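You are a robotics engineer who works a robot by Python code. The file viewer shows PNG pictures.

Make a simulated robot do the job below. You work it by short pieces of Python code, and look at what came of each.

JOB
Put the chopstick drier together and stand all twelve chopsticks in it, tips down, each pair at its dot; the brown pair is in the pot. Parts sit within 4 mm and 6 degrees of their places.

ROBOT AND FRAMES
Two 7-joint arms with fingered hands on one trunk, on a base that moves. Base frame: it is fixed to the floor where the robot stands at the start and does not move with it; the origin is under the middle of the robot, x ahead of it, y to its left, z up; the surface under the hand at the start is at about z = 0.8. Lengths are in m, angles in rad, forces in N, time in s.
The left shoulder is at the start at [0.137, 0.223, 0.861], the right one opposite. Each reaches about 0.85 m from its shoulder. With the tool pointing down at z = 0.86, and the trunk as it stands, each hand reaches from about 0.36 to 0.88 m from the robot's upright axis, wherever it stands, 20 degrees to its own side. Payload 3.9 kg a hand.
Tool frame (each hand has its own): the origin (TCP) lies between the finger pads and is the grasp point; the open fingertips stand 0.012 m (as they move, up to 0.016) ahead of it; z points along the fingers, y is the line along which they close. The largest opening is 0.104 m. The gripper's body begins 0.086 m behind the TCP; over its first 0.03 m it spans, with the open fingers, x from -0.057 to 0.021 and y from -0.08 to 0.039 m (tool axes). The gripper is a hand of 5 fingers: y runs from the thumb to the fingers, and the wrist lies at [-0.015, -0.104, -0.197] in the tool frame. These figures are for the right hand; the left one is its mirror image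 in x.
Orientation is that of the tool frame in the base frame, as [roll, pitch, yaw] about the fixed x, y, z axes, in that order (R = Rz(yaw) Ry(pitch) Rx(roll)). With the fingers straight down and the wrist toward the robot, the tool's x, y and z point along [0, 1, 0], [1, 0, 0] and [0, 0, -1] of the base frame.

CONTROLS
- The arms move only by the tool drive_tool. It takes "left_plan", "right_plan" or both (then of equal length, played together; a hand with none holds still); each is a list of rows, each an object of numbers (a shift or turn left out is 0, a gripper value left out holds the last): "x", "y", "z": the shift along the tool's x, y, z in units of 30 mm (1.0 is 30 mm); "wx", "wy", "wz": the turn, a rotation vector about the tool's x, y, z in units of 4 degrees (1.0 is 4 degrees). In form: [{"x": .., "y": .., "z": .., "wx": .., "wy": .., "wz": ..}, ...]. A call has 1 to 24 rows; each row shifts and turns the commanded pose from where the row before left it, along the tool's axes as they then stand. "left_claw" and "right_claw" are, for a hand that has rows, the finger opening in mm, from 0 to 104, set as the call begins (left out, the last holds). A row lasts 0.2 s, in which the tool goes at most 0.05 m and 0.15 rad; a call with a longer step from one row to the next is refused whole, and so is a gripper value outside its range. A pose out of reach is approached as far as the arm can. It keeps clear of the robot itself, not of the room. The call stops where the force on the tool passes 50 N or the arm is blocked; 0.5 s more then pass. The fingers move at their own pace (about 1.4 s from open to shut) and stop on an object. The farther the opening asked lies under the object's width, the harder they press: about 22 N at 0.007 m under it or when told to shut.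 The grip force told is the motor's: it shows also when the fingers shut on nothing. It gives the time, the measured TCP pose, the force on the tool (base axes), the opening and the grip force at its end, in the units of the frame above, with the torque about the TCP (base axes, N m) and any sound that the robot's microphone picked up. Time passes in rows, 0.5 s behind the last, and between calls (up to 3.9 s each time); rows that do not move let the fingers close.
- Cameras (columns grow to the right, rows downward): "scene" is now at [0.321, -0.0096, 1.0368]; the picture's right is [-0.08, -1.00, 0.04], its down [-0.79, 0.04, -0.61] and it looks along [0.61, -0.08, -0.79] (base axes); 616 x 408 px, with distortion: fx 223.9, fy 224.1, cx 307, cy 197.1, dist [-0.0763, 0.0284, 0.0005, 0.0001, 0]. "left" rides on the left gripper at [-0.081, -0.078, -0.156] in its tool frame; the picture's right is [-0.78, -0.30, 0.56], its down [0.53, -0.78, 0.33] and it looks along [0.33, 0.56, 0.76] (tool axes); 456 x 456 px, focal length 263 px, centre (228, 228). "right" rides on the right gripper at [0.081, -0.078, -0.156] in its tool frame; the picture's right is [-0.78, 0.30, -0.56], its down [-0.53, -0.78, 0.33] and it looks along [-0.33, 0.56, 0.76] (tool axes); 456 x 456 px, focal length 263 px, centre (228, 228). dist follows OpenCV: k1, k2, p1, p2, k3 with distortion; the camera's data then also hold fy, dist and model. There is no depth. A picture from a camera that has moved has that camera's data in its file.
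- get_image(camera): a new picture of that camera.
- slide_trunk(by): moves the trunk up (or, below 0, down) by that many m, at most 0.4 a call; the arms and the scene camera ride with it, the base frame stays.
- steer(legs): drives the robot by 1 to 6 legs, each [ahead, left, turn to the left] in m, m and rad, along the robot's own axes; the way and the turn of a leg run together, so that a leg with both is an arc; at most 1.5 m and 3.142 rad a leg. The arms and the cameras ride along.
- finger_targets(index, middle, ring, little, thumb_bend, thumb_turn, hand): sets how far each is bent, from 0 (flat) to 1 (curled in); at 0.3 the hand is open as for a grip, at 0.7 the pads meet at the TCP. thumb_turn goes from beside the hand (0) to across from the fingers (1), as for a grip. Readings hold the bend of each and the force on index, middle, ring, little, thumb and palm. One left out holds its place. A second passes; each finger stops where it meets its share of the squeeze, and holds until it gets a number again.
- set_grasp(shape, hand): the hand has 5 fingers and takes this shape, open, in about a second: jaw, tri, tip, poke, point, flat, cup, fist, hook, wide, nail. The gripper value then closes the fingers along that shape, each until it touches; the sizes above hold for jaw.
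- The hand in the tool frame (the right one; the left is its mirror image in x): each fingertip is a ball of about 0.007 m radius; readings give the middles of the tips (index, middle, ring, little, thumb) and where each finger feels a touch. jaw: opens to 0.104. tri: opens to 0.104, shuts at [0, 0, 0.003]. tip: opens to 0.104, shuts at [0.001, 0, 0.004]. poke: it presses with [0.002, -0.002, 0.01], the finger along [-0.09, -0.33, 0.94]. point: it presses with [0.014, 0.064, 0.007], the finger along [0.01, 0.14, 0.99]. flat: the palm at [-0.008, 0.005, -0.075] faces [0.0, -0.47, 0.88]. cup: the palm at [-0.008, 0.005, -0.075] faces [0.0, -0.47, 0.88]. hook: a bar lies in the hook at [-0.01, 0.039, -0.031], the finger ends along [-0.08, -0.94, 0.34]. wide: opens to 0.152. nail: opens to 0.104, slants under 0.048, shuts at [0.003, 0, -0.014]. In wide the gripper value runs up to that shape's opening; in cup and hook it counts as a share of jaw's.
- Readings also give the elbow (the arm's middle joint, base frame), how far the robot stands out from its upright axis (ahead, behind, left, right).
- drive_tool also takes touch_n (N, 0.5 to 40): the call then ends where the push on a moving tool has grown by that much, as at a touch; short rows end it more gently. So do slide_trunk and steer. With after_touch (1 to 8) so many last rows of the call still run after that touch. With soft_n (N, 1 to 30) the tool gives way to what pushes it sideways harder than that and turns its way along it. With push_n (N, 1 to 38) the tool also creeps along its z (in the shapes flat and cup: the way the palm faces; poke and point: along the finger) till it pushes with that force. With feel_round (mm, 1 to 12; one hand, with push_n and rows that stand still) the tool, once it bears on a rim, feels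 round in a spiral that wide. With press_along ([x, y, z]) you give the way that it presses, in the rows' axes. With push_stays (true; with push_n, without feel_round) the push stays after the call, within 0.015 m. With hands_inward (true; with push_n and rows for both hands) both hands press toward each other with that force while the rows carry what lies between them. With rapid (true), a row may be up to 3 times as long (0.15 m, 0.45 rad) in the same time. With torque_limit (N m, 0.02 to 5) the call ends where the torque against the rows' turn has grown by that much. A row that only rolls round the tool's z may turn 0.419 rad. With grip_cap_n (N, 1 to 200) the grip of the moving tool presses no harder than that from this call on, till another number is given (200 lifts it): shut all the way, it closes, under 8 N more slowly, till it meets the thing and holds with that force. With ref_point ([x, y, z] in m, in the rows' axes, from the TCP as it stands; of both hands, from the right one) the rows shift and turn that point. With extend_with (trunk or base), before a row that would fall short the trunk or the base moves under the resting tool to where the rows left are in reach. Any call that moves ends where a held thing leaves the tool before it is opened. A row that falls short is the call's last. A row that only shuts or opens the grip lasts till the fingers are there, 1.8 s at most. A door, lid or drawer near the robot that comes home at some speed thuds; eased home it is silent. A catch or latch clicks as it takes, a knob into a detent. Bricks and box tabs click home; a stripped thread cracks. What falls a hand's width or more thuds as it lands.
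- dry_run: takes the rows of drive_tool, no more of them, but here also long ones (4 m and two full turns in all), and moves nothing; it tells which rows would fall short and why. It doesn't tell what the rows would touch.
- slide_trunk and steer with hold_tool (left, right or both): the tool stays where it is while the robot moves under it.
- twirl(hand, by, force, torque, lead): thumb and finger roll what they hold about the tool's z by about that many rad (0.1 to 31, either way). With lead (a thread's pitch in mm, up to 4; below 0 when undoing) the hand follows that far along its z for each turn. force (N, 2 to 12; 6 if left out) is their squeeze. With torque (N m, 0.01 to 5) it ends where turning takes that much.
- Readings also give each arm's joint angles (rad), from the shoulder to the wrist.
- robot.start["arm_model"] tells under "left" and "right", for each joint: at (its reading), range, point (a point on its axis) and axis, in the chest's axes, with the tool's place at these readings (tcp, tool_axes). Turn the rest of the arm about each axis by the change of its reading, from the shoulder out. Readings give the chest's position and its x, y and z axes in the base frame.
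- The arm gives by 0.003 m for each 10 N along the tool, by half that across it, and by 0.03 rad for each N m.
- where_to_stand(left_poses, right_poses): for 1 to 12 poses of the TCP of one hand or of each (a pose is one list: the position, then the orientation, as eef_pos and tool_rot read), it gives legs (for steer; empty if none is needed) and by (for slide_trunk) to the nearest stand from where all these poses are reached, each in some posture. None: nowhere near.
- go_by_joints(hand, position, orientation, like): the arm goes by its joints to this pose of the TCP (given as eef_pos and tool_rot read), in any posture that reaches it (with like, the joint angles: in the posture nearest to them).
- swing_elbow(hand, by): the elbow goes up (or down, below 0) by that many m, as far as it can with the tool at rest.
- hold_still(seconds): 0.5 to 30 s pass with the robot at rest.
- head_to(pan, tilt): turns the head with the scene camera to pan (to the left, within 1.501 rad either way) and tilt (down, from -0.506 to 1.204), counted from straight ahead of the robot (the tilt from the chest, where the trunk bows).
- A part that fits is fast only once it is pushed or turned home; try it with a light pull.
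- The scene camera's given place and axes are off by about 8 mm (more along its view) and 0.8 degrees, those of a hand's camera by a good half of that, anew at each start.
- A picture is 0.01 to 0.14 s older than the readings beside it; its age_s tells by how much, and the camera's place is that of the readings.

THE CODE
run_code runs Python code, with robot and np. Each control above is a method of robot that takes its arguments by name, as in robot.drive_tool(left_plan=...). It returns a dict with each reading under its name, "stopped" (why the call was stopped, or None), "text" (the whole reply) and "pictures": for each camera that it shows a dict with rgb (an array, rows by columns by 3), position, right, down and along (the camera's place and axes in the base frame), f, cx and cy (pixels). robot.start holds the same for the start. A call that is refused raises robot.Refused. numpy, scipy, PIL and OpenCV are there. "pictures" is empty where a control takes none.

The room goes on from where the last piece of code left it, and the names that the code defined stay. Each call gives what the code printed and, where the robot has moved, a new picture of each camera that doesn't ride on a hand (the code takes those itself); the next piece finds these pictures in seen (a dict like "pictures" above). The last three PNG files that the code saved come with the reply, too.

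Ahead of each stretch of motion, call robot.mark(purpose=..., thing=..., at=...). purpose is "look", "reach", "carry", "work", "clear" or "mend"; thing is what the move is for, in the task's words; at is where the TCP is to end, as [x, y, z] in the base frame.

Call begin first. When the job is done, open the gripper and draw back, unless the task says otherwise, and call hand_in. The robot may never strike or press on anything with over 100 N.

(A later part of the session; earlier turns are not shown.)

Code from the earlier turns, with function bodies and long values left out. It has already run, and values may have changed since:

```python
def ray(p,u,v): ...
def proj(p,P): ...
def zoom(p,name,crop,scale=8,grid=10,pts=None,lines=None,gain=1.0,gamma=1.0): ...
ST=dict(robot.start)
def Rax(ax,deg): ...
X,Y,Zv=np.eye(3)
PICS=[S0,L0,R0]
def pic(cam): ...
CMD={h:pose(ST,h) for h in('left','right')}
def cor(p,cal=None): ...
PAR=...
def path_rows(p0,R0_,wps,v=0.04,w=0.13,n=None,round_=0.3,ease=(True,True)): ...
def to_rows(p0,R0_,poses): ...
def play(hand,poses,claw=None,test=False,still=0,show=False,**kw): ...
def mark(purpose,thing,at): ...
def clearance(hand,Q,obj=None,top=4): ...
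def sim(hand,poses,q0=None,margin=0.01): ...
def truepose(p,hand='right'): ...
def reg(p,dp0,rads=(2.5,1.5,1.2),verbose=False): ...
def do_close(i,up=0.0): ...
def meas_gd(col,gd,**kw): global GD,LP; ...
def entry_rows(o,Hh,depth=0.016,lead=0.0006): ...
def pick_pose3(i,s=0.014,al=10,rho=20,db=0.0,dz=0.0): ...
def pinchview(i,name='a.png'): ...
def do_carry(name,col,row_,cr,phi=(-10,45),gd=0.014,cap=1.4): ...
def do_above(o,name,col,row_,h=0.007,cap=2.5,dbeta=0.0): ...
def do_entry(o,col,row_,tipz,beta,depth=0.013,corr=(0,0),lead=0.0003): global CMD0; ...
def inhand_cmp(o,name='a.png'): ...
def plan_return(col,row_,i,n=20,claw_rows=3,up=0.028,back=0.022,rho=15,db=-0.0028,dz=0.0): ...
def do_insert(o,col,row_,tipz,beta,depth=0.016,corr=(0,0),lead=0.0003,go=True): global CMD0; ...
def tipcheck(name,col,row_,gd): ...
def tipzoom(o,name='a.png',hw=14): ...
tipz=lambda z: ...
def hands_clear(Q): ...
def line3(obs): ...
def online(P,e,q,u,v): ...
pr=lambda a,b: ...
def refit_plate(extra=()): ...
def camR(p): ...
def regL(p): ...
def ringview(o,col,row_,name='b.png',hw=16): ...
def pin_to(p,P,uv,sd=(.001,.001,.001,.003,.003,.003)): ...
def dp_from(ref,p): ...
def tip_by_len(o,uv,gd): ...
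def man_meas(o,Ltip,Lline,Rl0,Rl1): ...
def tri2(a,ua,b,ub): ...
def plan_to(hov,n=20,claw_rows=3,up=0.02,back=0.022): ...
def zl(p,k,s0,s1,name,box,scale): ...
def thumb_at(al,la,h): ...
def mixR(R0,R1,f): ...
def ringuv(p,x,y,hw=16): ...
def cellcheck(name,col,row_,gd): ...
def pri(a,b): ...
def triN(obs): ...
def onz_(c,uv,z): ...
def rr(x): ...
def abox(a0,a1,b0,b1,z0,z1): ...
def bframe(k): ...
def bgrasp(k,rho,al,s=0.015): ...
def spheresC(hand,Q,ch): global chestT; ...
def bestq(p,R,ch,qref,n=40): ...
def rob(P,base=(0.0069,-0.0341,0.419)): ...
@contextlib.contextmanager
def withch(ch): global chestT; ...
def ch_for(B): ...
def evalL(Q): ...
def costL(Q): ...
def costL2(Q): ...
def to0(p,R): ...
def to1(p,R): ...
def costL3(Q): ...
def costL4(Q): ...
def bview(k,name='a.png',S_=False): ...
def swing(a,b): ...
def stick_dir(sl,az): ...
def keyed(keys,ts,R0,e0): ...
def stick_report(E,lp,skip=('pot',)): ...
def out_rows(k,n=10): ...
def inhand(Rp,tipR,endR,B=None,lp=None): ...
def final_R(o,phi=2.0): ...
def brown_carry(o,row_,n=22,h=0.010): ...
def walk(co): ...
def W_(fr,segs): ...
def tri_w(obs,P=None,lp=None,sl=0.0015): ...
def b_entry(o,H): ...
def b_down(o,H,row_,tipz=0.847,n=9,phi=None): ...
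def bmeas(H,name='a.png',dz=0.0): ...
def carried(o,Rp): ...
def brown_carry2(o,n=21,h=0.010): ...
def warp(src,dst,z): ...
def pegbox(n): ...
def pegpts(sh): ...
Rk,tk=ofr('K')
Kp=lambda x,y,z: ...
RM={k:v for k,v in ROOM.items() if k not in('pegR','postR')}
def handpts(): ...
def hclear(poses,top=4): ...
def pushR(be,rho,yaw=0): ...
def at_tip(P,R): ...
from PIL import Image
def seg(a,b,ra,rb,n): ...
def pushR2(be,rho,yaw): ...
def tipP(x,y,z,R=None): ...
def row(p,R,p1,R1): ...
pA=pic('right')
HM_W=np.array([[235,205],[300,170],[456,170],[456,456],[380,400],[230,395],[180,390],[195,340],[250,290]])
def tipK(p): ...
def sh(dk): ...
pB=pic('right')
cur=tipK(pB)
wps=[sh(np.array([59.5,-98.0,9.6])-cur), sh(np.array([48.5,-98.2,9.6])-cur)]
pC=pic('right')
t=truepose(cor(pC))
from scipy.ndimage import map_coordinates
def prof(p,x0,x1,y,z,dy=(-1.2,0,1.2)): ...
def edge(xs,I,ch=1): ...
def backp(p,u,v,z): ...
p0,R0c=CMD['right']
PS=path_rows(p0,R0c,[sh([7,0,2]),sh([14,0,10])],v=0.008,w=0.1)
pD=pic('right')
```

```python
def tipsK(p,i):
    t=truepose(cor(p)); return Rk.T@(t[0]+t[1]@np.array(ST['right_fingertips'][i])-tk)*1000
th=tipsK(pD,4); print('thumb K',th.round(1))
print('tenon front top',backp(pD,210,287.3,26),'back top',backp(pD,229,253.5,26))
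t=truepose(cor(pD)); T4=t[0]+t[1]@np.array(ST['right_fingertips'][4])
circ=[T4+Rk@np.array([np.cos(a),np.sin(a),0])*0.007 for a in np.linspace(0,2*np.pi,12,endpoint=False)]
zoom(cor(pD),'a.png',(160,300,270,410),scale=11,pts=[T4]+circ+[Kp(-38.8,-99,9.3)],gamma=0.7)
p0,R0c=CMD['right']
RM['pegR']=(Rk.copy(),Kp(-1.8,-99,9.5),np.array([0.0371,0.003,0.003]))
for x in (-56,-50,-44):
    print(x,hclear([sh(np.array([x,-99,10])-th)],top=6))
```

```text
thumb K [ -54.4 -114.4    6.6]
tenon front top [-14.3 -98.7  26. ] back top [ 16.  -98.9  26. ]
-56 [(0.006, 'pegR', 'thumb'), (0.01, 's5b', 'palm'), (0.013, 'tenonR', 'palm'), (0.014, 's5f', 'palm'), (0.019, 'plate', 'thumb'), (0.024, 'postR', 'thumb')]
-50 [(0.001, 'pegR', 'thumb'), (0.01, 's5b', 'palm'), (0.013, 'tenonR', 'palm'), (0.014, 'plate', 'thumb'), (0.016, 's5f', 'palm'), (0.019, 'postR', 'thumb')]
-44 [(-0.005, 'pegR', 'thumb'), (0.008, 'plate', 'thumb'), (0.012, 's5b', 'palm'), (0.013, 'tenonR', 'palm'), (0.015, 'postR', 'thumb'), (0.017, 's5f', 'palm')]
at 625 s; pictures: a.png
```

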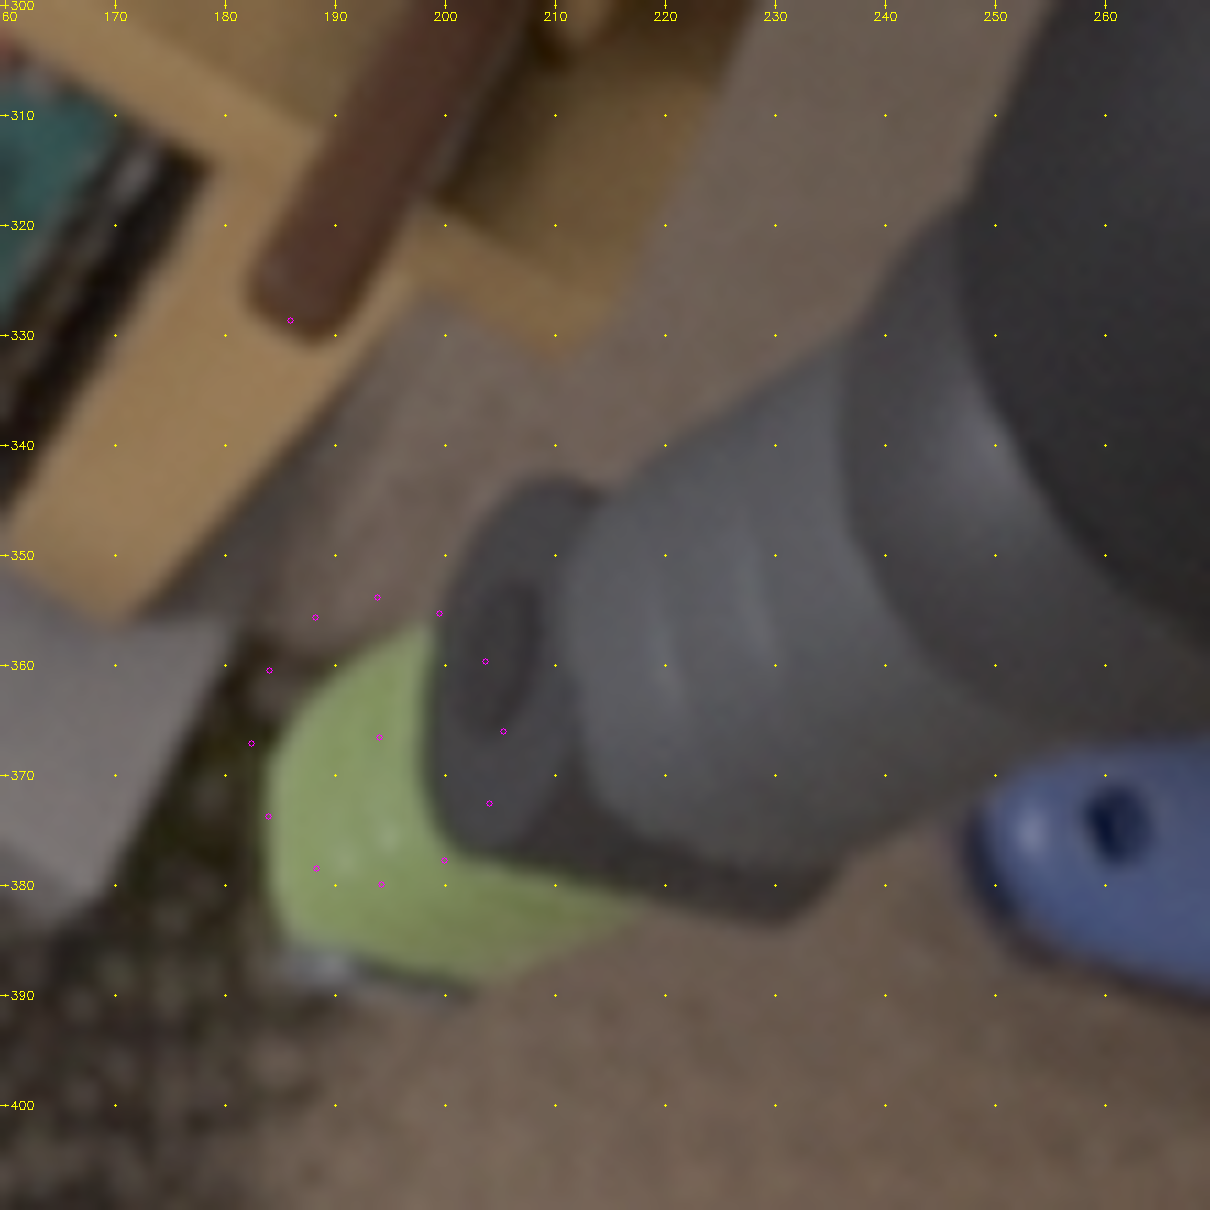

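```python
p0,R0c=CMD['right']; f4=np.array(ST['right_fingertips'][4]); th=tipsK(pD,4)
def thP(k,R): return (p0+R0c@f4+Rk@(np.array(k)-th)/1000-R@f4,R)
RN=Rax(Zv,-5)@R0c
PS=path_rows(p0,R0c,[thP([-55,-100,8],RN),thP([-50.5,-97.3,8.5],RN)],v=0.007,w=0.05)
for x in PS: print(hclear([x],top=4))
print(hclear([thP([-42,-97.3,8.5],RN)],top=5))
S_=sim('right',PS); print(S_[0][-1].round(2),S_[1].max())
mark('mend','peg',thP([-43.5,-97.3,8.5],RN)[0].round(4).tolist())
d=play('right',PS,touch_n=3.0)
pE=pic('right'); pE['masks']=[HM_W]; reg(pE,pD['dp'].copy(),(3,2,1.2),verbose=True)
print('thumb K',tipsK(pE,4).round(1),ST['right_finger forces'])
def pegm(p,lo=28,hi=42):
    for zt in (12.8,):
        print('back',edge(*prof(p,lo,hi,-99,zt)),'tenon back top',edge(*prof(p,11,20,-99,26,dy=(-0.8,0,0.8))))
pegm(pE); pegm(pD)
zoom(cor(pE),'a.png',(170,240,300,400),scale=9,pts=[Kp(35.05,-99+s*3,12.8) for s in(-1,1)]+[Kp(-38.85,-99+s*3,6.8) for s in(-1,1)],gamma=0.7)
```

```text
[(0.009, 'pegR', 'thumb'), (0.017, 'plate', 'thumb'), (0.017, 'tenonR', 'palm'), (0.022, 'postR', 'thumb')]
[(0.006, 'pegR', 'thumb'), (0.015, 'tenonR', 'palm'), (0.017, 'plate', 'thumb'), (0.021, 's5b', 'palm')]
[(0.005, 'pegR', 'thumb'), (0.013, 'tenonR', 'palm'), (0.017, 'plate', 'thumb'), (0.018, 's5b', 'palm')]
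[(0.002, 'pegR', 'thumb'), (0.013, 'tenonR', 'palm'), (0.015, 'plate', 'thumb'), (0.016, 's5b', 'palm')]
[(0.001, 'pegR', 'thumb'), (0.012, 'tenonR', 'palm'), (0.014, 'plate', 'thumb'), (0.015, 's5b', 'palm')]
[(-0.007, 'pegR', 'thumb'), (0.006, 'plate', 'thumb'), (0.012, 'tenonR', 'palm'), (0.013, 'postR', 'thumb'), (0.016, 's5b', 'palm')]
[ 0.64  0.83  0.32  0.88  0.72 -1.07 -0.03] 4.042305056235275e-14
t 626.0 stopped None pos [ 0.8067 -0.1575  0.9799] err [-0.0018  0.0006 -0.0018] rot err [0.004 0.005 0.   ] F [0.3, 0.3, -0.3] T [-0.02, -0.01, 0.0] open 0.0989 grip 0.0
   q [0.604, 0.827, 0.339, 0.916, 0.726, -1.084, -0.012] elbow [0.3874, -0.1975, 1.0954] ff [0.1, 0.1, 0.0, 0.0, 0.1, 0.1]
   >> right joints allow a turn about the tool's z of: [1.396, -0.524]

edges n/median|r| [(377, 0.34)]
dp [[-1.1, 0.7, -1.2, -1.3, -4.3, 1.6]]
thumb K [-50.5 -97.1   9.9] [0.1, 0.1, 0.0, 0.0, 0.1, 0.1]
back (array([35.9]), 17, 45) tenon back top (array([16.4]), 48, 22)
back (array([34.4]), 17, 24) tenon back top (array([16.]), 48, 16)
at 626 s; pictures: scene, a.png
```

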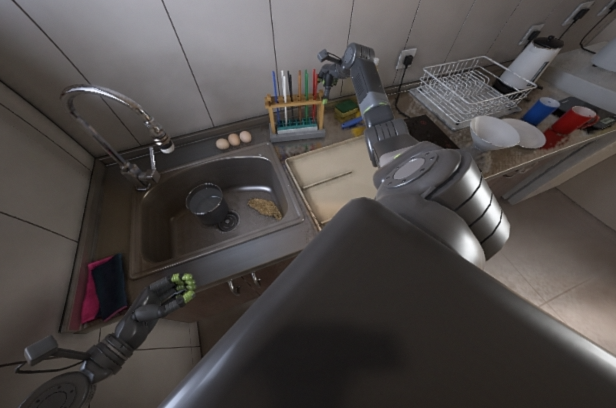

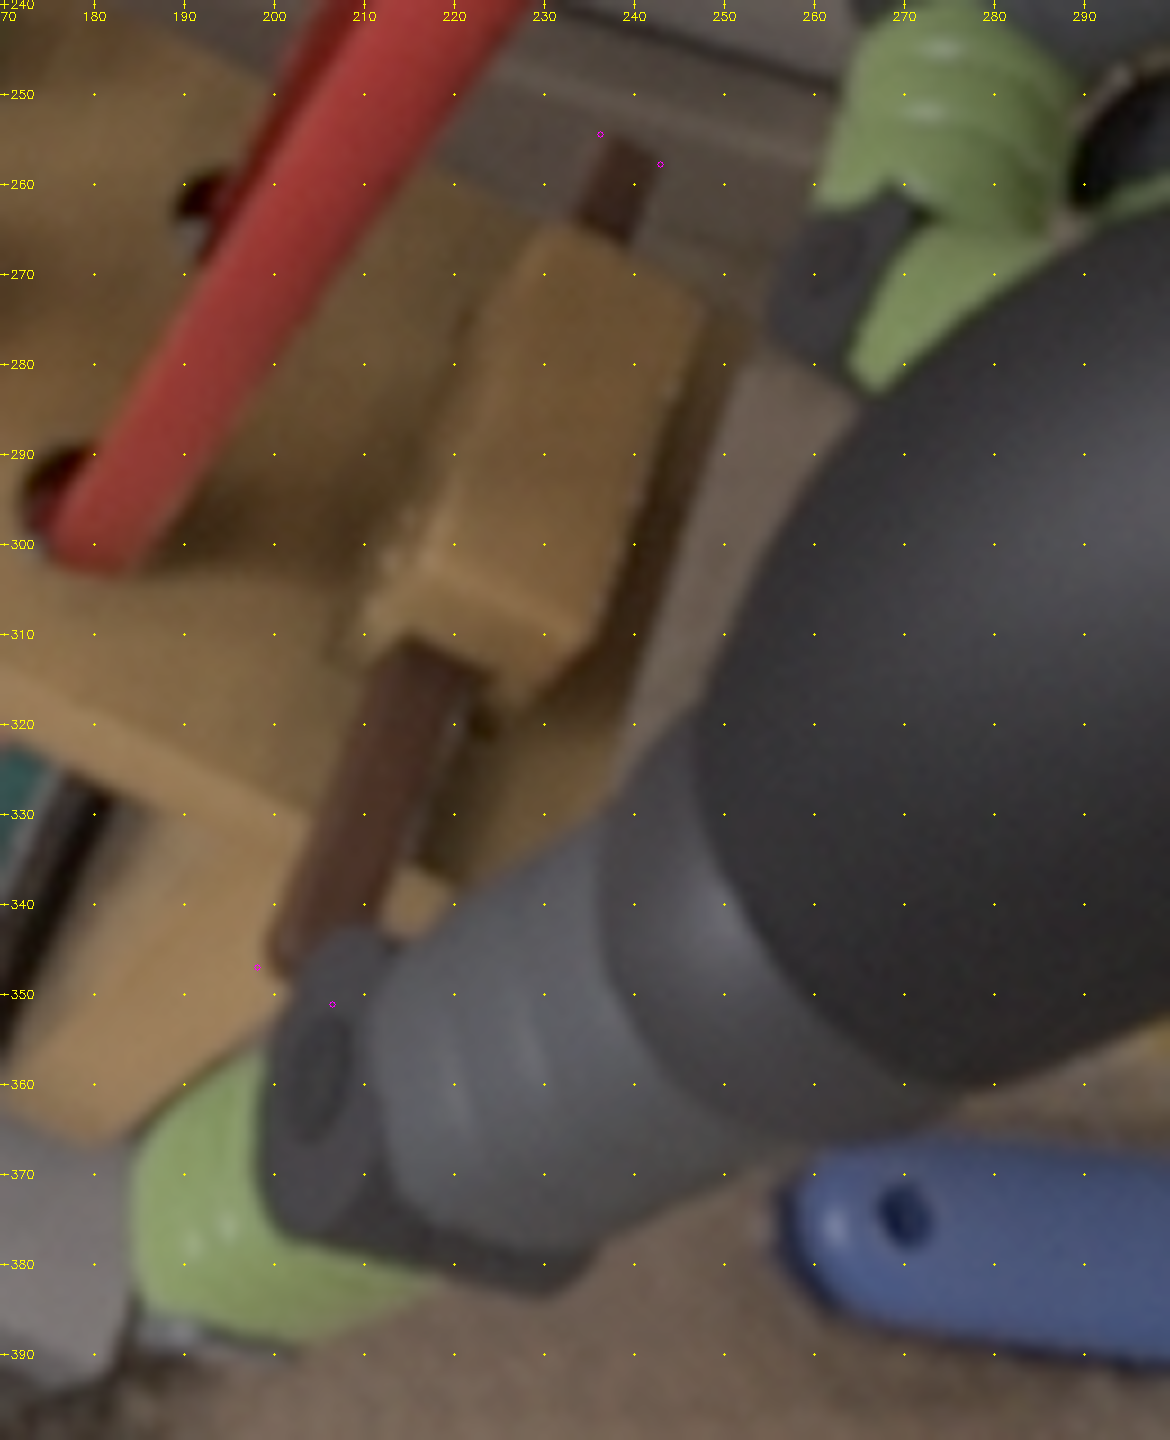

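```python
p0,R0c=CMD['right']
PS=[sh([1.6,0,-0.6]),sh([3.6,0,-1.2]),sh([5.0,0,-1.5]),sh([5.5,0,-1.5])]
d=play('right',PS,touch_n=3.0)
pF=pic('right'); pF['masks']=[HM_W]; reg(pF,pE['dp'].copy(),(3,2,1.2),verbose=True)
print('thumb K',tipsK(pF,4).round(1),ST['right_finger forces'])
pegm(pF,30,44)
zoom(cor(pF),'a.png',(170,240,300,400),scale=9,pts=[Kp(37.8,-99+s*3,12.8) for s in(-1,1)]+[Kp(-36.1,-99+s*3,6.8) for s in(-1,1)],gamma=0.7)
```

```text
t 627.0 stopped None pos [ 0.8093 -0.1591  0.9788] err [-0.0046 -0.0005 -0.0014] rot err [ 0.002  0.004 -0.001] F [-0.3, 1.2, 0.1] T [-0.01, 0.0, 0.05] open 0.0989 grip 0.0
   q [0.635, 0.827, 0.325, 0.873, 0.728, -1.066, -0.035] elbow [0.388, -0.1932, 1.1017] ff [0.1, 0.0, 0.0, 0.1, 0.0, 0.0]
   >> right joints allow a turn about the tool's z of: [1.222, -0.524]

edges n/median|r| [(362, 0.34)]
dp [[-0.8, 0.2, -1.4, -2.4, -6.3, 1.4]]
thumb K [-44.7 -98.    6.8] [0.1, 0.0, 0.0, 0.1, 0.0, 0.0]
back (array([35.5]), 17, 42) tenon back top (array([16.4]), 47, 28)
at 627 s; pictures: scene, a.png
```

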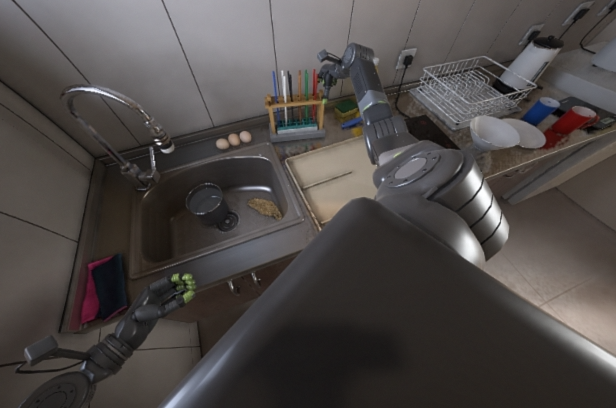

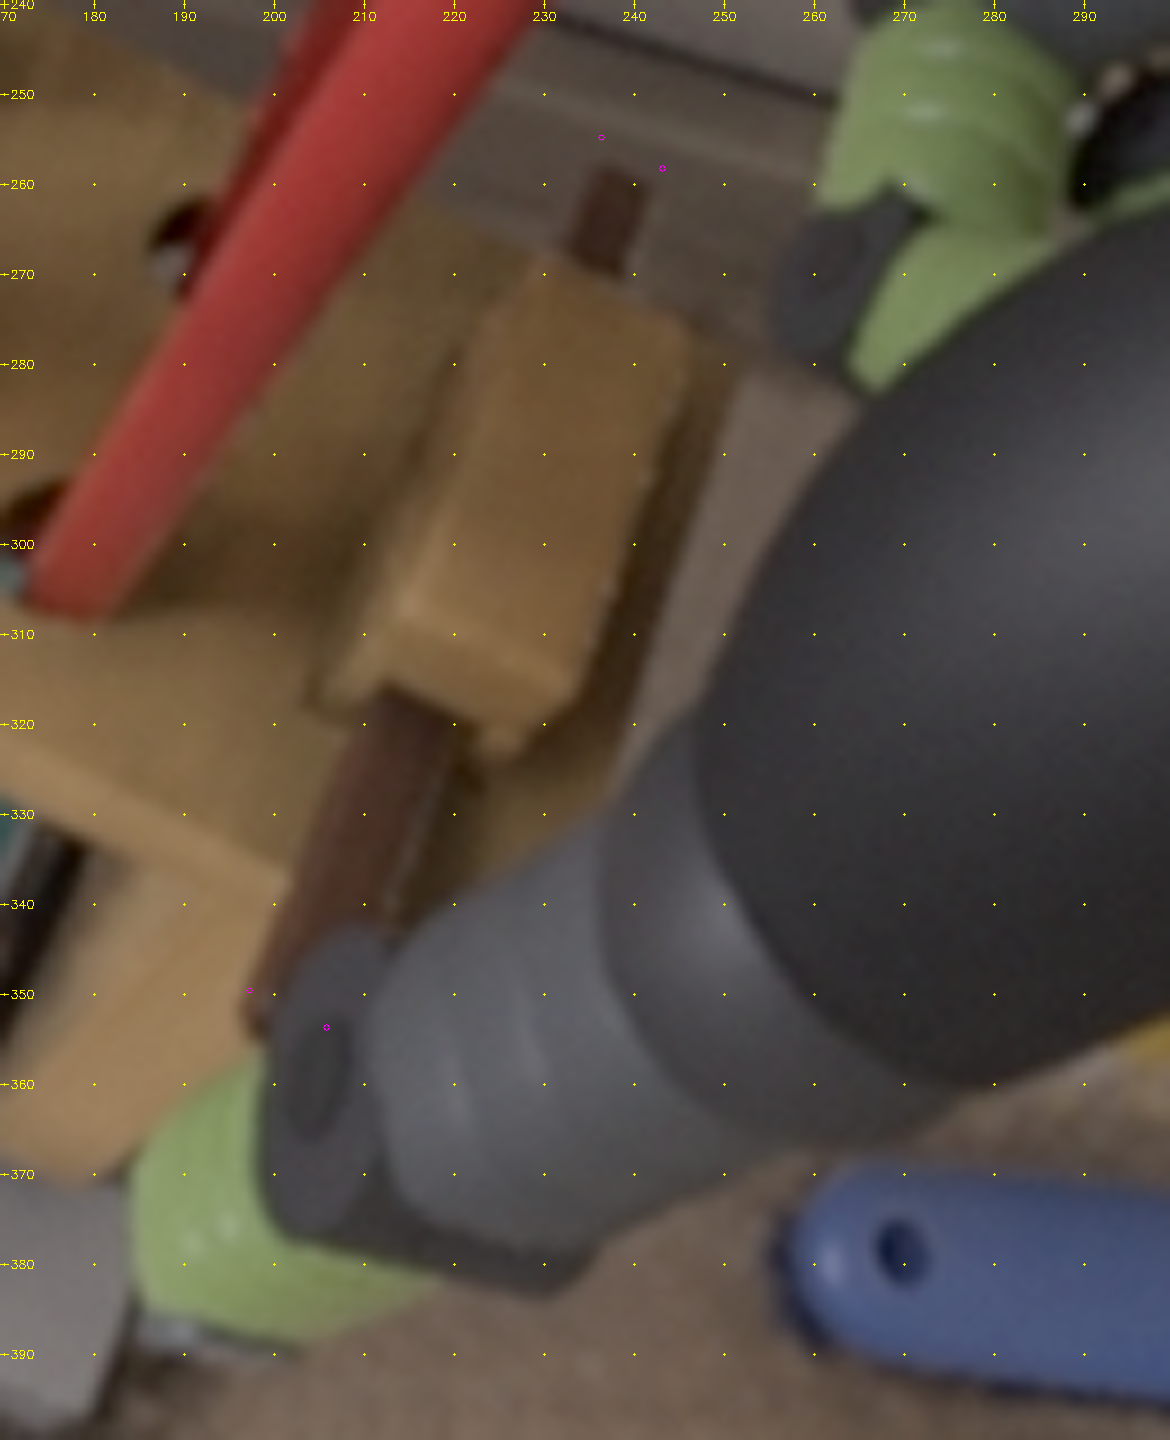

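```python
p0,R0c=CMD['right']
PS=[sh([1.2,0,0.2]),sh([2.4,0,0.4]),sh([3.0,0,0.5])]
d=play('right',PS,touch_n=3.0)
pG=pic('right'); pG['masks']=[HM_W]; reg(pG,pF['dp'].copy(),(3,2,1.2),verbose=True)
print('thumb K',tipsK(pG,4).round(1),ST['right_finger forces'])
pegm(pG,30,44)
zoom(cor(pG),'a.png',(170,240,300,400),scale=9,pts=[Kp(37.8,-99+s*3,12.8) for s in(-1,1)]+[Kp(-36.1,-99+s*3,6.8) for s in(-1,1)],gamma=0.7)
```

```text
t 627.9 stopped None pos [ 0.8135 -0.159   0.9797] err [-0.0034 -0.0002 -0.001 ] rot err [ 0.004  0.004 -0.002] F [-0.3, 0.1, 0.2] T [-0.02, -0.03, 0.01] open 0.0989 grip 0.0
   q [0.658, 0.829, 0.316, 0.846, 0.724, -1.061, -0.045] elbow [0.3934, -0.1924, 1.1074] ff [0.1, 0.1, 0.0, 0.1, 0.0, 0.1]
   >> right joints allow a turn about the tool's z of: [1.222, -0.524]

edges n/median|r| [(335, 0.28)]
dp [[-1.6, -0.1, -1.2, -0.3, -5.7, -1.4]]
thumb K [-42.4 -97.8   7.9] [0.1, 0.1, 0.0, 0.1, 0.0, 0.1]
back (array([37.7]), 19, 51) tenon back top (array([16.5]), 51, 20)
at 628 s; pictures: scene, a.png
```

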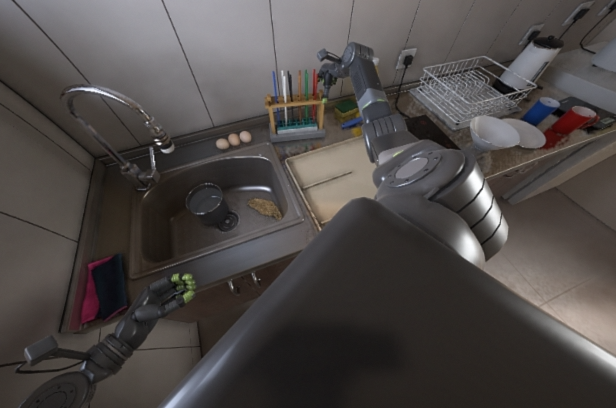

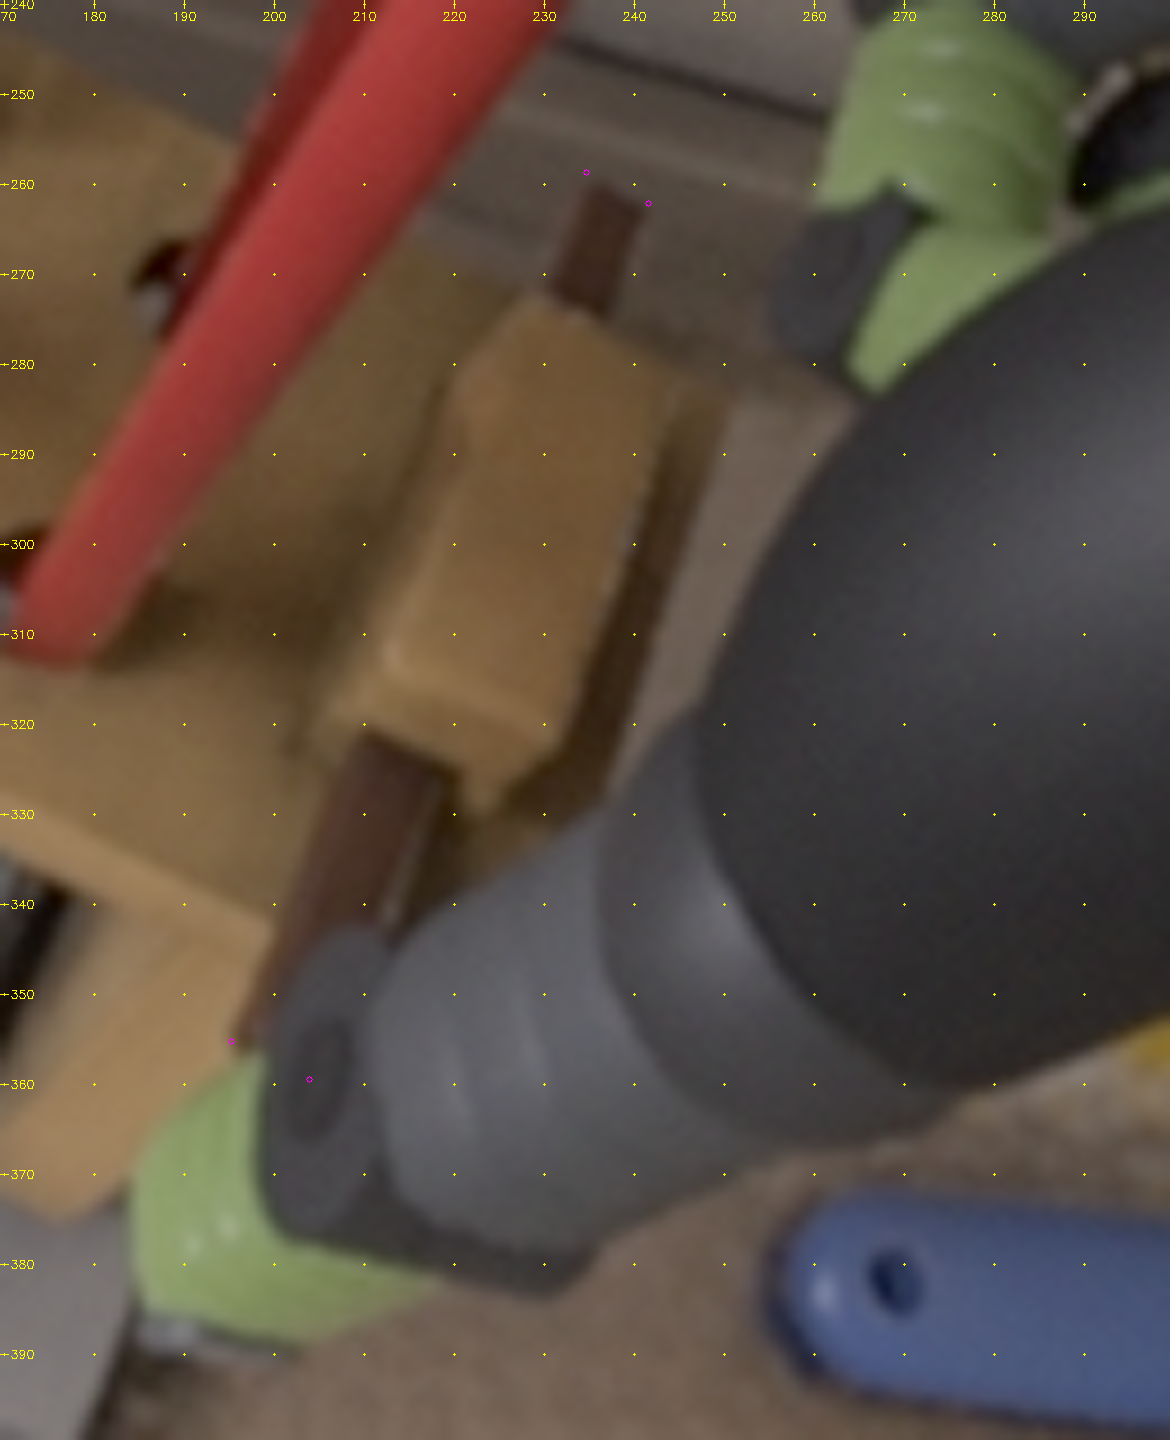

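```python
RM['pegR']=(Rk.copy(),Kp(0.6,-99,9.5),np.array([0.0371,0.003,0.003]))
p0,R0c=CMD['right']
RE=pushR2(22,18,18)
wps=[sh([-8,-3,3]), sh([-10,-22,40]), (p0+Rk@np.array([-60,-45,90])/1000,mixR(R0c,RE,0.35)), (np.array([0.60,-0.20,1.10]),RE)]
a_=path_rows(p0,R0c,wps[:1],v=0.005,w=0.1,ease=(True,False))
b_=path_rows(a_[-1][0],a_[-1][1],wps[1:],v=0.03,w=0.1)
PS=a_+b_
print(len(PS))
for i,x in enumerate(PS): print(i,(Rk.T@(x[0]-p0)*1000).round(0),hclear([x],top=3))
S_=sim('right',PS); print(S_[0][-1].round(2),S_[1].max()); print(clearance('right',S_[0][5:],top=4),hands_clear(S_[0]))
print(robot.dry_run(right_plan=to_rows(p0,R0c,PS))['text'][:300])
# where the drier would be in the hand camera at the end
camp=wps[-1][0]+RE@np.array([0.081,-0.078,-0.156]); Rc_=RE@np.array([[-0.78,0.30,-0.56],[-0.53,-0.78,0.33],[-0.33,0.56,0.76]]).T
for k in ((0,-116,0),(0,116,0),(0,70,104),(0,-70,104),(-48,-116,-160),(-48,116,-160)):
    c=Rc_.T@(Kp(*k)-camp); print(k,(228+263*c[:2]/c[2]).round(0),round(c[2],2))
```

```text
15
0 [-3. -1.  1.] [(-0.003, 'pegR', 'thumb'), (0.008, 'plate', 'thumb'), (0.013, 'tenonR', 'palm')]
1 [-5. -2.  2.] [(0.0, 'pegR', 'thumb'), (0.011, 'plate', 'thumb'), (0.014, 'tenonR', 'palm')]
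2 [-8. -3.  3.] [(0.003, 'pegR', 'thumb'), (0.014, 'plate', 'thumb'), (0.015, 'tenonR', 'palm')]
3 [-9. -8. 13.] [(0.009, 'pegR', 'thumb'), (0.019, 'plate', 'thumb'), (0.024, 's5b', 'palm')]
4 [-10. -18.  32.] [(0.028, 'pegR', 'thumb'), (0.031, 'tenonR', 'thumb'), (0.034, 'plate', 'thumb')]
5 [-22. -28.  52.] [(0.037, 's5b', 'index'), (0.05, 's5f', 'palm'), (0.052, 'pegR', 'thumb')]
6 [-40. -36.  70.] [(0.035, 's5b', 'index'), (0.05, 's5f', 'index'), (0.063, 's4b', 'index')]
7 [-58. -44.  88.] [(0.044, 's5b', 'index'), (0.048, 's5f', 'index'), (0.071, 's4b', 'index')]
8 [-84. -47.  95.] [(0.049, 's5f', 'index'), (0.052, 's5b', 'index'), (0.076, 's4f', 'index')]
9 [-111.  -49.  100.] [(0.056, 's5f', 'index'), (0.069, 's5b', 'index'), (0.081, 's4f', 'index')]
10 [-137.  -52.  105.] [(0.073, 's5f', 'index'), (0.091, 's5b', 'index'), (0.094, 's4f', 'index')]
11 [-163.  -54.  111.] [(0.094, 's5f', 'index'), (0.112, 's4f', 'index'), (0.116, 's5b', 'index')]
12 [-190.  -56.  116.] [(0.119, 's5f', 'index'), (0.134, 's4f', 'index'), (0.142, 's5b', 'index')]
13 [-206.  -57.  119.] [(0.134, 's5f', 'index'), (0.148, 's4f', 'index'), (0.158, 's5b', 'index')]
14 [-212.  -58.  120.] [(0.141, 's5f', 'index'), (0.154, 's4f', 'index'), (0.165, 's5b', 'index')]
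[-0.13  0.6   1.1   2.04  0.92 -1.36 -0.02] 4.2498808212982134e-14
[(0.03, 's5f', 'hand0', 0), (0.031, 's5b', 'hand0', 0), (0.036, 'postR', 'hand0', 0), (0.047, 'pegR', 'hand0', 0)] (0.427, 'upper0.50', 'hand0', 0)
every row is in reach
right fingertips at the last pose, as now bent (base frame): [[0.65, -0.193, 1.122], [0.577, -0.221, 1.136], [0.574, -0.239, 1.14], [0.573, -0.251, 1.143], [0.545, -0.206, 1.071]]
(0, -116, 0) [199. 248.] 0.43
(0, 116, 0) [ 81. 171.] 0.43
(0, 70, 104) [123. 128.] 0.38
(0, -70, 104) [204. 181.] 0.38
(-48, -116, -160) [151. 323.] 0.47
(-48, 116, -160) [ 42. 251.] 0.47
at 628 s; pictures: scene
```

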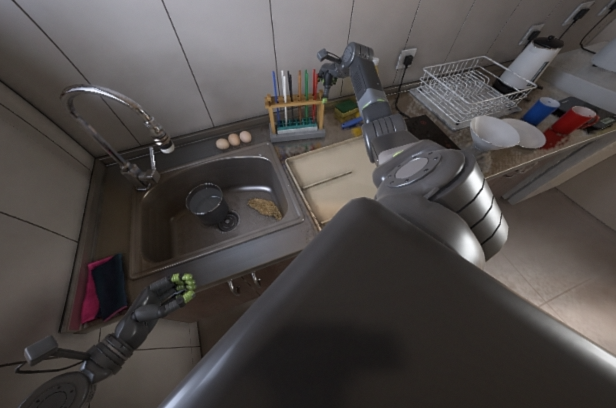

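```python
mark('clear','peg',PS[-1][0].round(4).tolist())
d=play('right',PS)
print(d.get('heard'))
pH=pic('right'); pH['masks']=[HM_W]; reg(pH,np.zeros(6),(3,2,1.2),verbose=True)
print('cam',(Rk.T@(np.array(cor(pH)['position'])-tk)*1000).round(0))
zoom(cor(pH),'a.png',(20,100,250,345),scale=6,gamma=0.7,grid=50)
P_=[Kp(0.7+sx*37.1,yy+s*3,z) for yy in(-99.2,99.2) for sx in(-1,1) for s in(-1,1) for z in(6.8,12.8)]
zoom(cor(pH),'b.png',(160,205,230,270),scale=16,gamma=0.7,pts=P_)
zoom(cor(pH),'c.png',(55,140,125,205),scale=16,gamma=0.7,pts=P_)
```

```text
t 632.0 stopped None pos [ 0.5972 -0.1989  1.0969] err [-0.0028  0.0011 -0.0031] rot err [ 0.001  0.001 -0.007] F [0.9, 0.1, -0.5] T [0.03, -0.03, 0.0] open 0.0989 grip 0.0
   q [-0.108, 0.571, 1.103, 2.058, 0.909, -1.384, -0.037] elbow [0.2253, -0.247, 0.9999] ff [0.1, 0.1, 0.1, 0.0, 0.0, 0.0]
   >> right joints allow a turn about the tool's z of: [1.222, -3.316]
None

edges n/median|r| [(427, 0.26)]
dp [[-1.1, -1.5, 0.0, -0.6, -2.0, 0.3]]
cam [-345. -133.  257.]
at 632 s; pictures: scene, a.png, b.png, c.png
```

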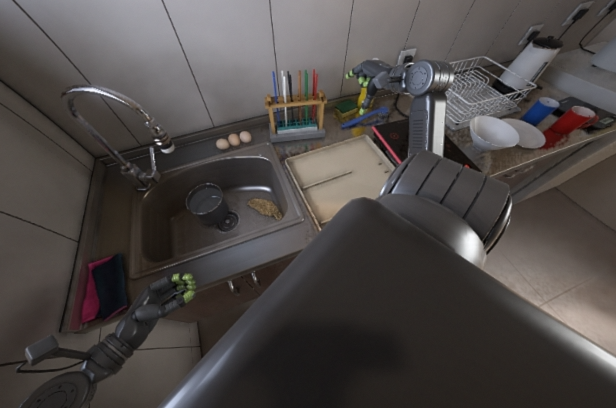

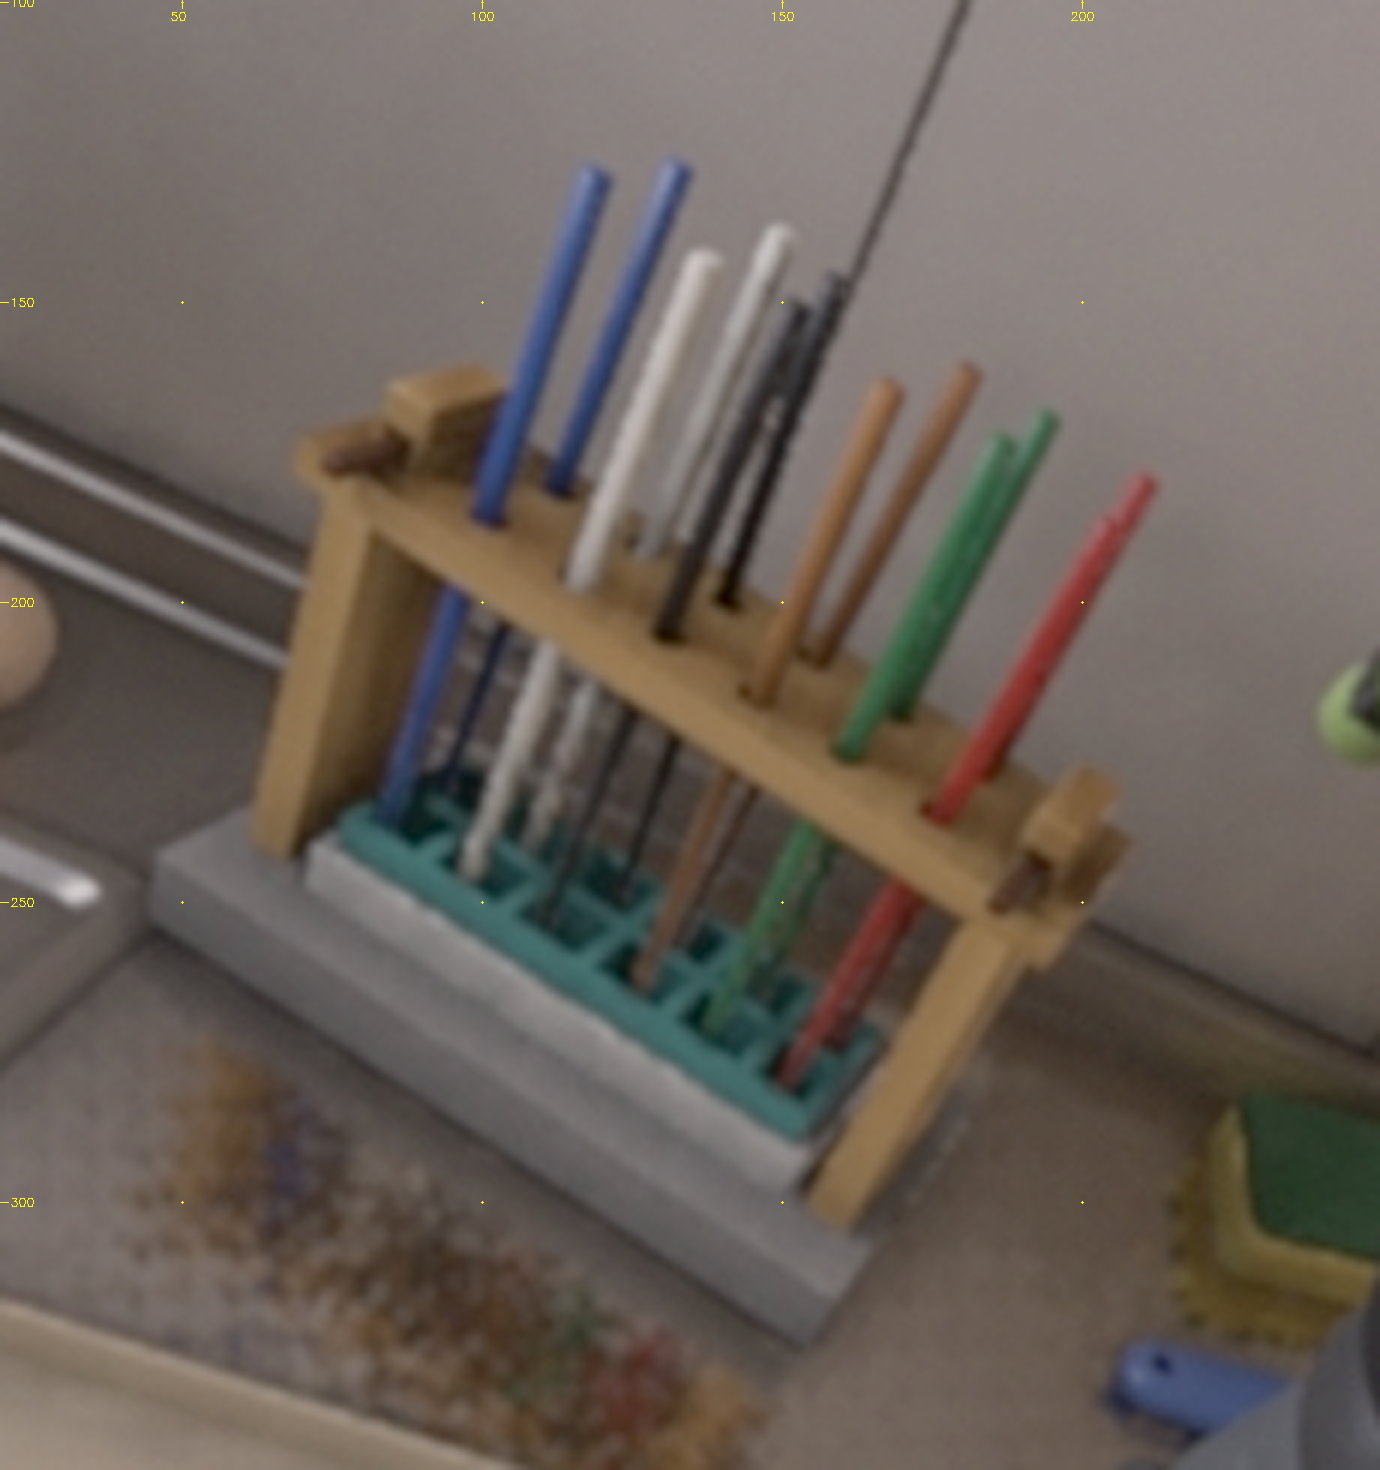

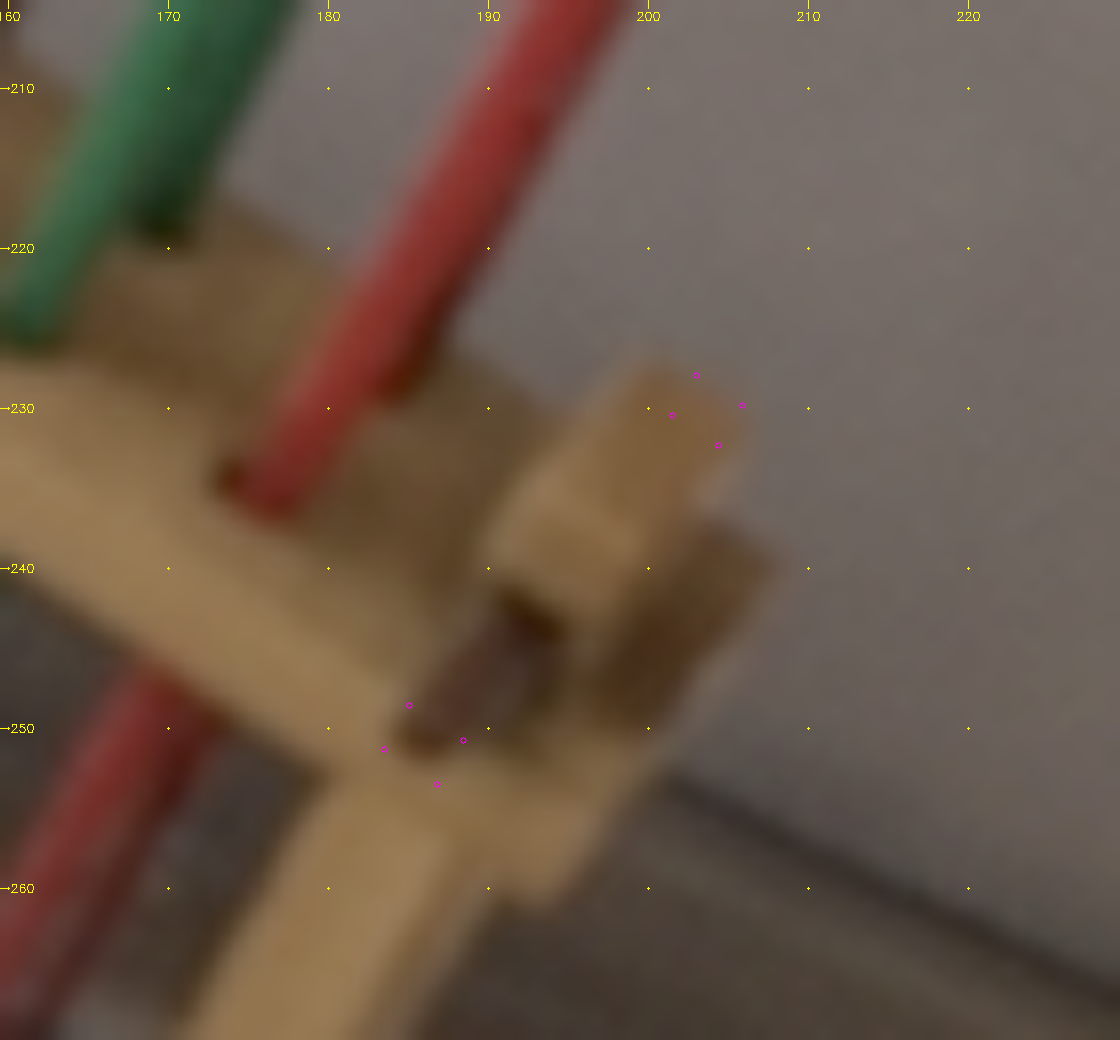

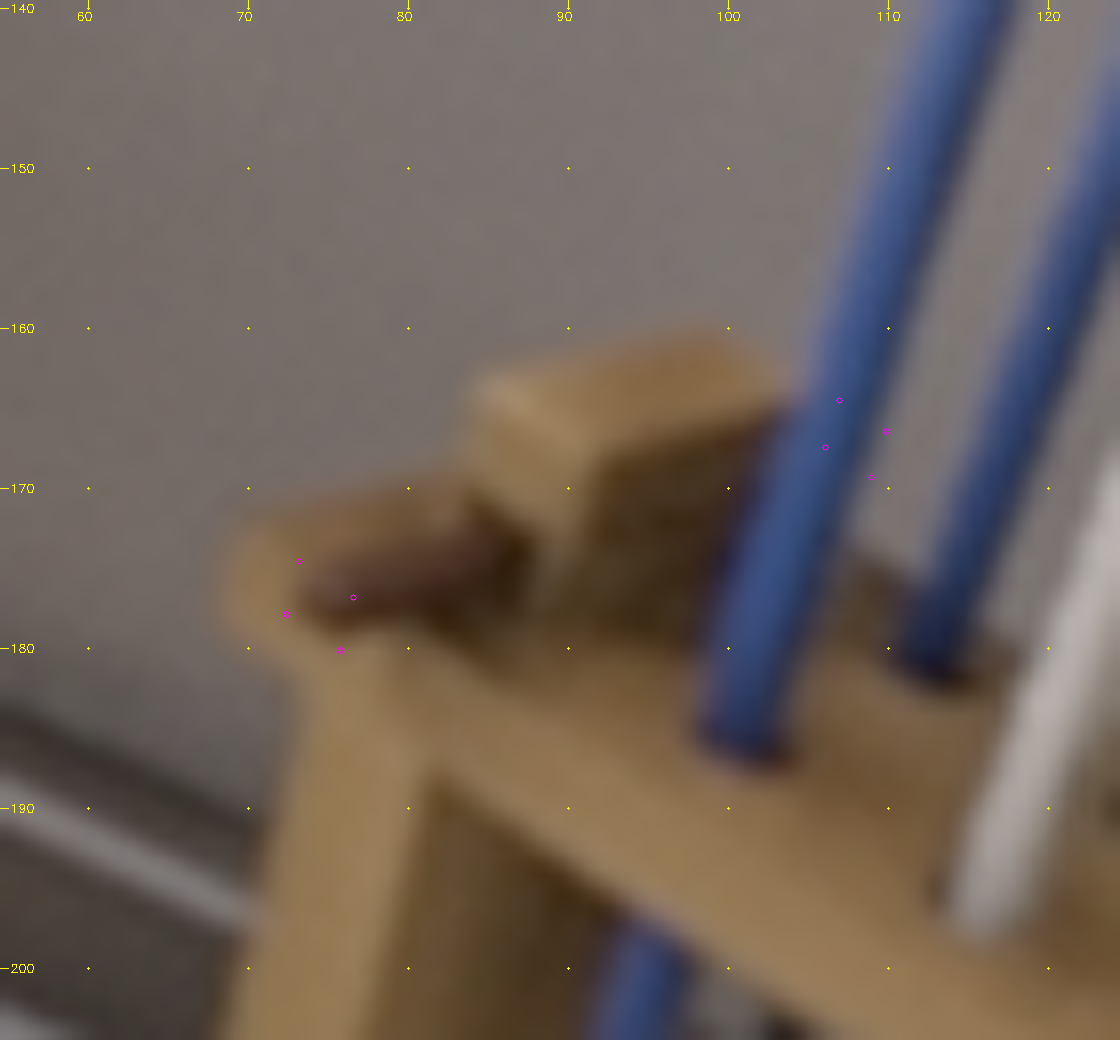

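```python
print(len(PICS))
for i,p in enumerate(PICS):
    if i<60 or i%15==0:
        st=p.get('st',{}); print(i,p.get('cam'),st.get('time') if isinstance(st,dict) else None,np.round(p['position'],2),end=' | ')
print()
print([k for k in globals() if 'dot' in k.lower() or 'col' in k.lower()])
Image.fromarray(robot.start['pictures']['scene']['rgb']).resize((1848,1224),Image.LANCZOS).save('a.png')
```

```text
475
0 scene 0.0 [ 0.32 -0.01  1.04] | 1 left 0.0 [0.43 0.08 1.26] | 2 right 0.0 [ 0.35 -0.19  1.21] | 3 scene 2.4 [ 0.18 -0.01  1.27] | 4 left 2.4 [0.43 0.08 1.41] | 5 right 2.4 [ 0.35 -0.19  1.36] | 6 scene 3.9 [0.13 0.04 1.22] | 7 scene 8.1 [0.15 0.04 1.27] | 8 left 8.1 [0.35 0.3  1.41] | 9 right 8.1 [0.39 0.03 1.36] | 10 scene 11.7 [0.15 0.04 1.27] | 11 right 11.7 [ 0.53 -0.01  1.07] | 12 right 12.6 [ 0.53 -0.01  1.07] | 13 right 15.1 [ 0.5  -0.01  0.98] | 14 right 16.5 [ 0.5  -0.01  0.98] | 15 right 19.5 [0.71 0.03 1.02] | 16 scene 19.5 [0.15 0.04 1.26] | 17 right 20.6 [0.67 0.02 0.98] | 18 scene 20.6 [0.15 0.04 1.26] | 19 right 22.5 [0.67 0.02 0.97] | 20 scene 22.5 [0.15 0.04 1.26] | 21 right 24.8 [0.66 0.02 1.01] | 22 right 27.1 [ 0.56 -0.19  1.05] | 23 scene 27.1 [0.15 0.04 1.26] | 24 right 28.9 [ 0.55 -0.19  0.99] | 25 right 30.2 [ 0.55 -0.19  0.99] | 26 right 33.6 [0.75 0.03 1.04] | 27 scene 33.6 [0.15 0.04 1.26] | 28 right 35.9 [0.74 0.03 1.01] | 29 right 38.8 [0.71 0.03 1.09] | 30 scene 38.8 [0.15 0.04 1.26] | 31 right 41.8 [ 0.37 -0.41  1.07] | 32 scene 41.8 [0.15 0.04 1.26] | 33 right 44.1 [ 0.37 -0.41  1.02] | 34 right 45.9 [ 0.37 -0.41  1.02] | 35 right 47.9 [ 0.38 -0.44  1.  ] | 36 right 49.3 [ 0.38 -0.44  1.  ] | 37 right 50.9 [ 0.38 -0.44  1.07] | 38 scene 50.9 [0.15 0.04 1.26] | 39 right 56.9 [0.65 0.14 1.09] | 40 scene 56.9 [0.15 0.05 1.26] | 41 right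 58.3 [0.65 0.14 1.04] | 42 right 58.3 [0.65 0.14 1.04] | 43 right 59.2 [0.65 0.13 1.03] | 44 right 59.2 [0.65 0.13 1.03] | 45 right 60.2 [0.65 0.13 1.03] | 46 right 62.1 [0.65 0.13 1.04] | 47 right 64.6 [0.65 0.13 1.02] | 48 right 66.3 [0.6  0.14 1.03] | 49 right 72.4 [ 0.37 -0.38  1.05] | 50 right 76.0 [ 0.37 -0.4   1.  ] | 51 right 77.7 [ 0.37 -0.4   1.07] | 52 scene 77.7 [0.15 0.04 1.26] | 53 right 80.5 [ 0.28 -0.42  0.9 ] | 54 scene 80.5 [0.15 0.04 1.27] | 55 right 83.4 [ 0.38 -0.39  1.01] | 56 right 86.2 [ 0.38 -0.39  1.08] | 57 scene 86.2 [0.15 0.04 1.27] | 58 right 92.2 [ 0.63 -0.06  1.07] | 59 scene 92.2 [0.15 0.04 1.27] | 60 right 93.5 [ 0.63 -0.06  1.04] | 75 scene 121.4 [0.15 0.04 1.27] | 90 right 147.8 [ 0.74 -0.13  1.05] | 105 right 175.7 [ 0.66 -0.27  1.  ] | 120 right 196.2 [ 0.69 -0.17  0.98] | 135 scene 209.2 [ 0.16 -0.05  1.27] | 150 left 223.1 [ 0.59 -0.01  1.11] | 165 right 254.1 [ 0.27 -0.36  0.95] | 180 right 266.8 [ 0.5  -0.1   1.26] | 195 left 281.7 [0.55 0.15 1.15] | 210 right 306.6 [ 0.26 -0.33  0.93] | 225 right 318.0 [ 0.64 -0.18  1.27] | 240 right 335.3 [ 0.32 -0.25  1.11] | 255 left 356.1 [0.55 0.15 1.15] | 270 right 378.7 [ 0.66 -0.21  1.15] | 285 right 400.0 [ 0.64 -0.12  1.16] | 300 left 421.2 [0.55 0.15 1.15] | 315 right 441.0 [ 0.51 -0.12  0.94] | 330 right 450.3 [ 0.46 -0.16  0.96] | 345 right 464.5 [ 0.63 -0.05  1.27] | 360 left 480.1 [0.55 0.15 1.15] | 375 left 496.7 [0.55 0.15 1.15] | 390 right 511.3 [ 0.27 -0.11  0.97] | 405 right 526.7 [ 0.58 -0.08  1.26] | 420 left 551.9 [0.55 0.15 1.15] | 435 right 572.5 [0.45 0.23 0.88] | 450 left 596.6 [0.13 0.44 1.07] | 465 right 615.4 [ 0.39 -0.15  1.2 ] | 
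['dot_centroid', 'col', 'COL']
at 632 s; pictures: a.png
```

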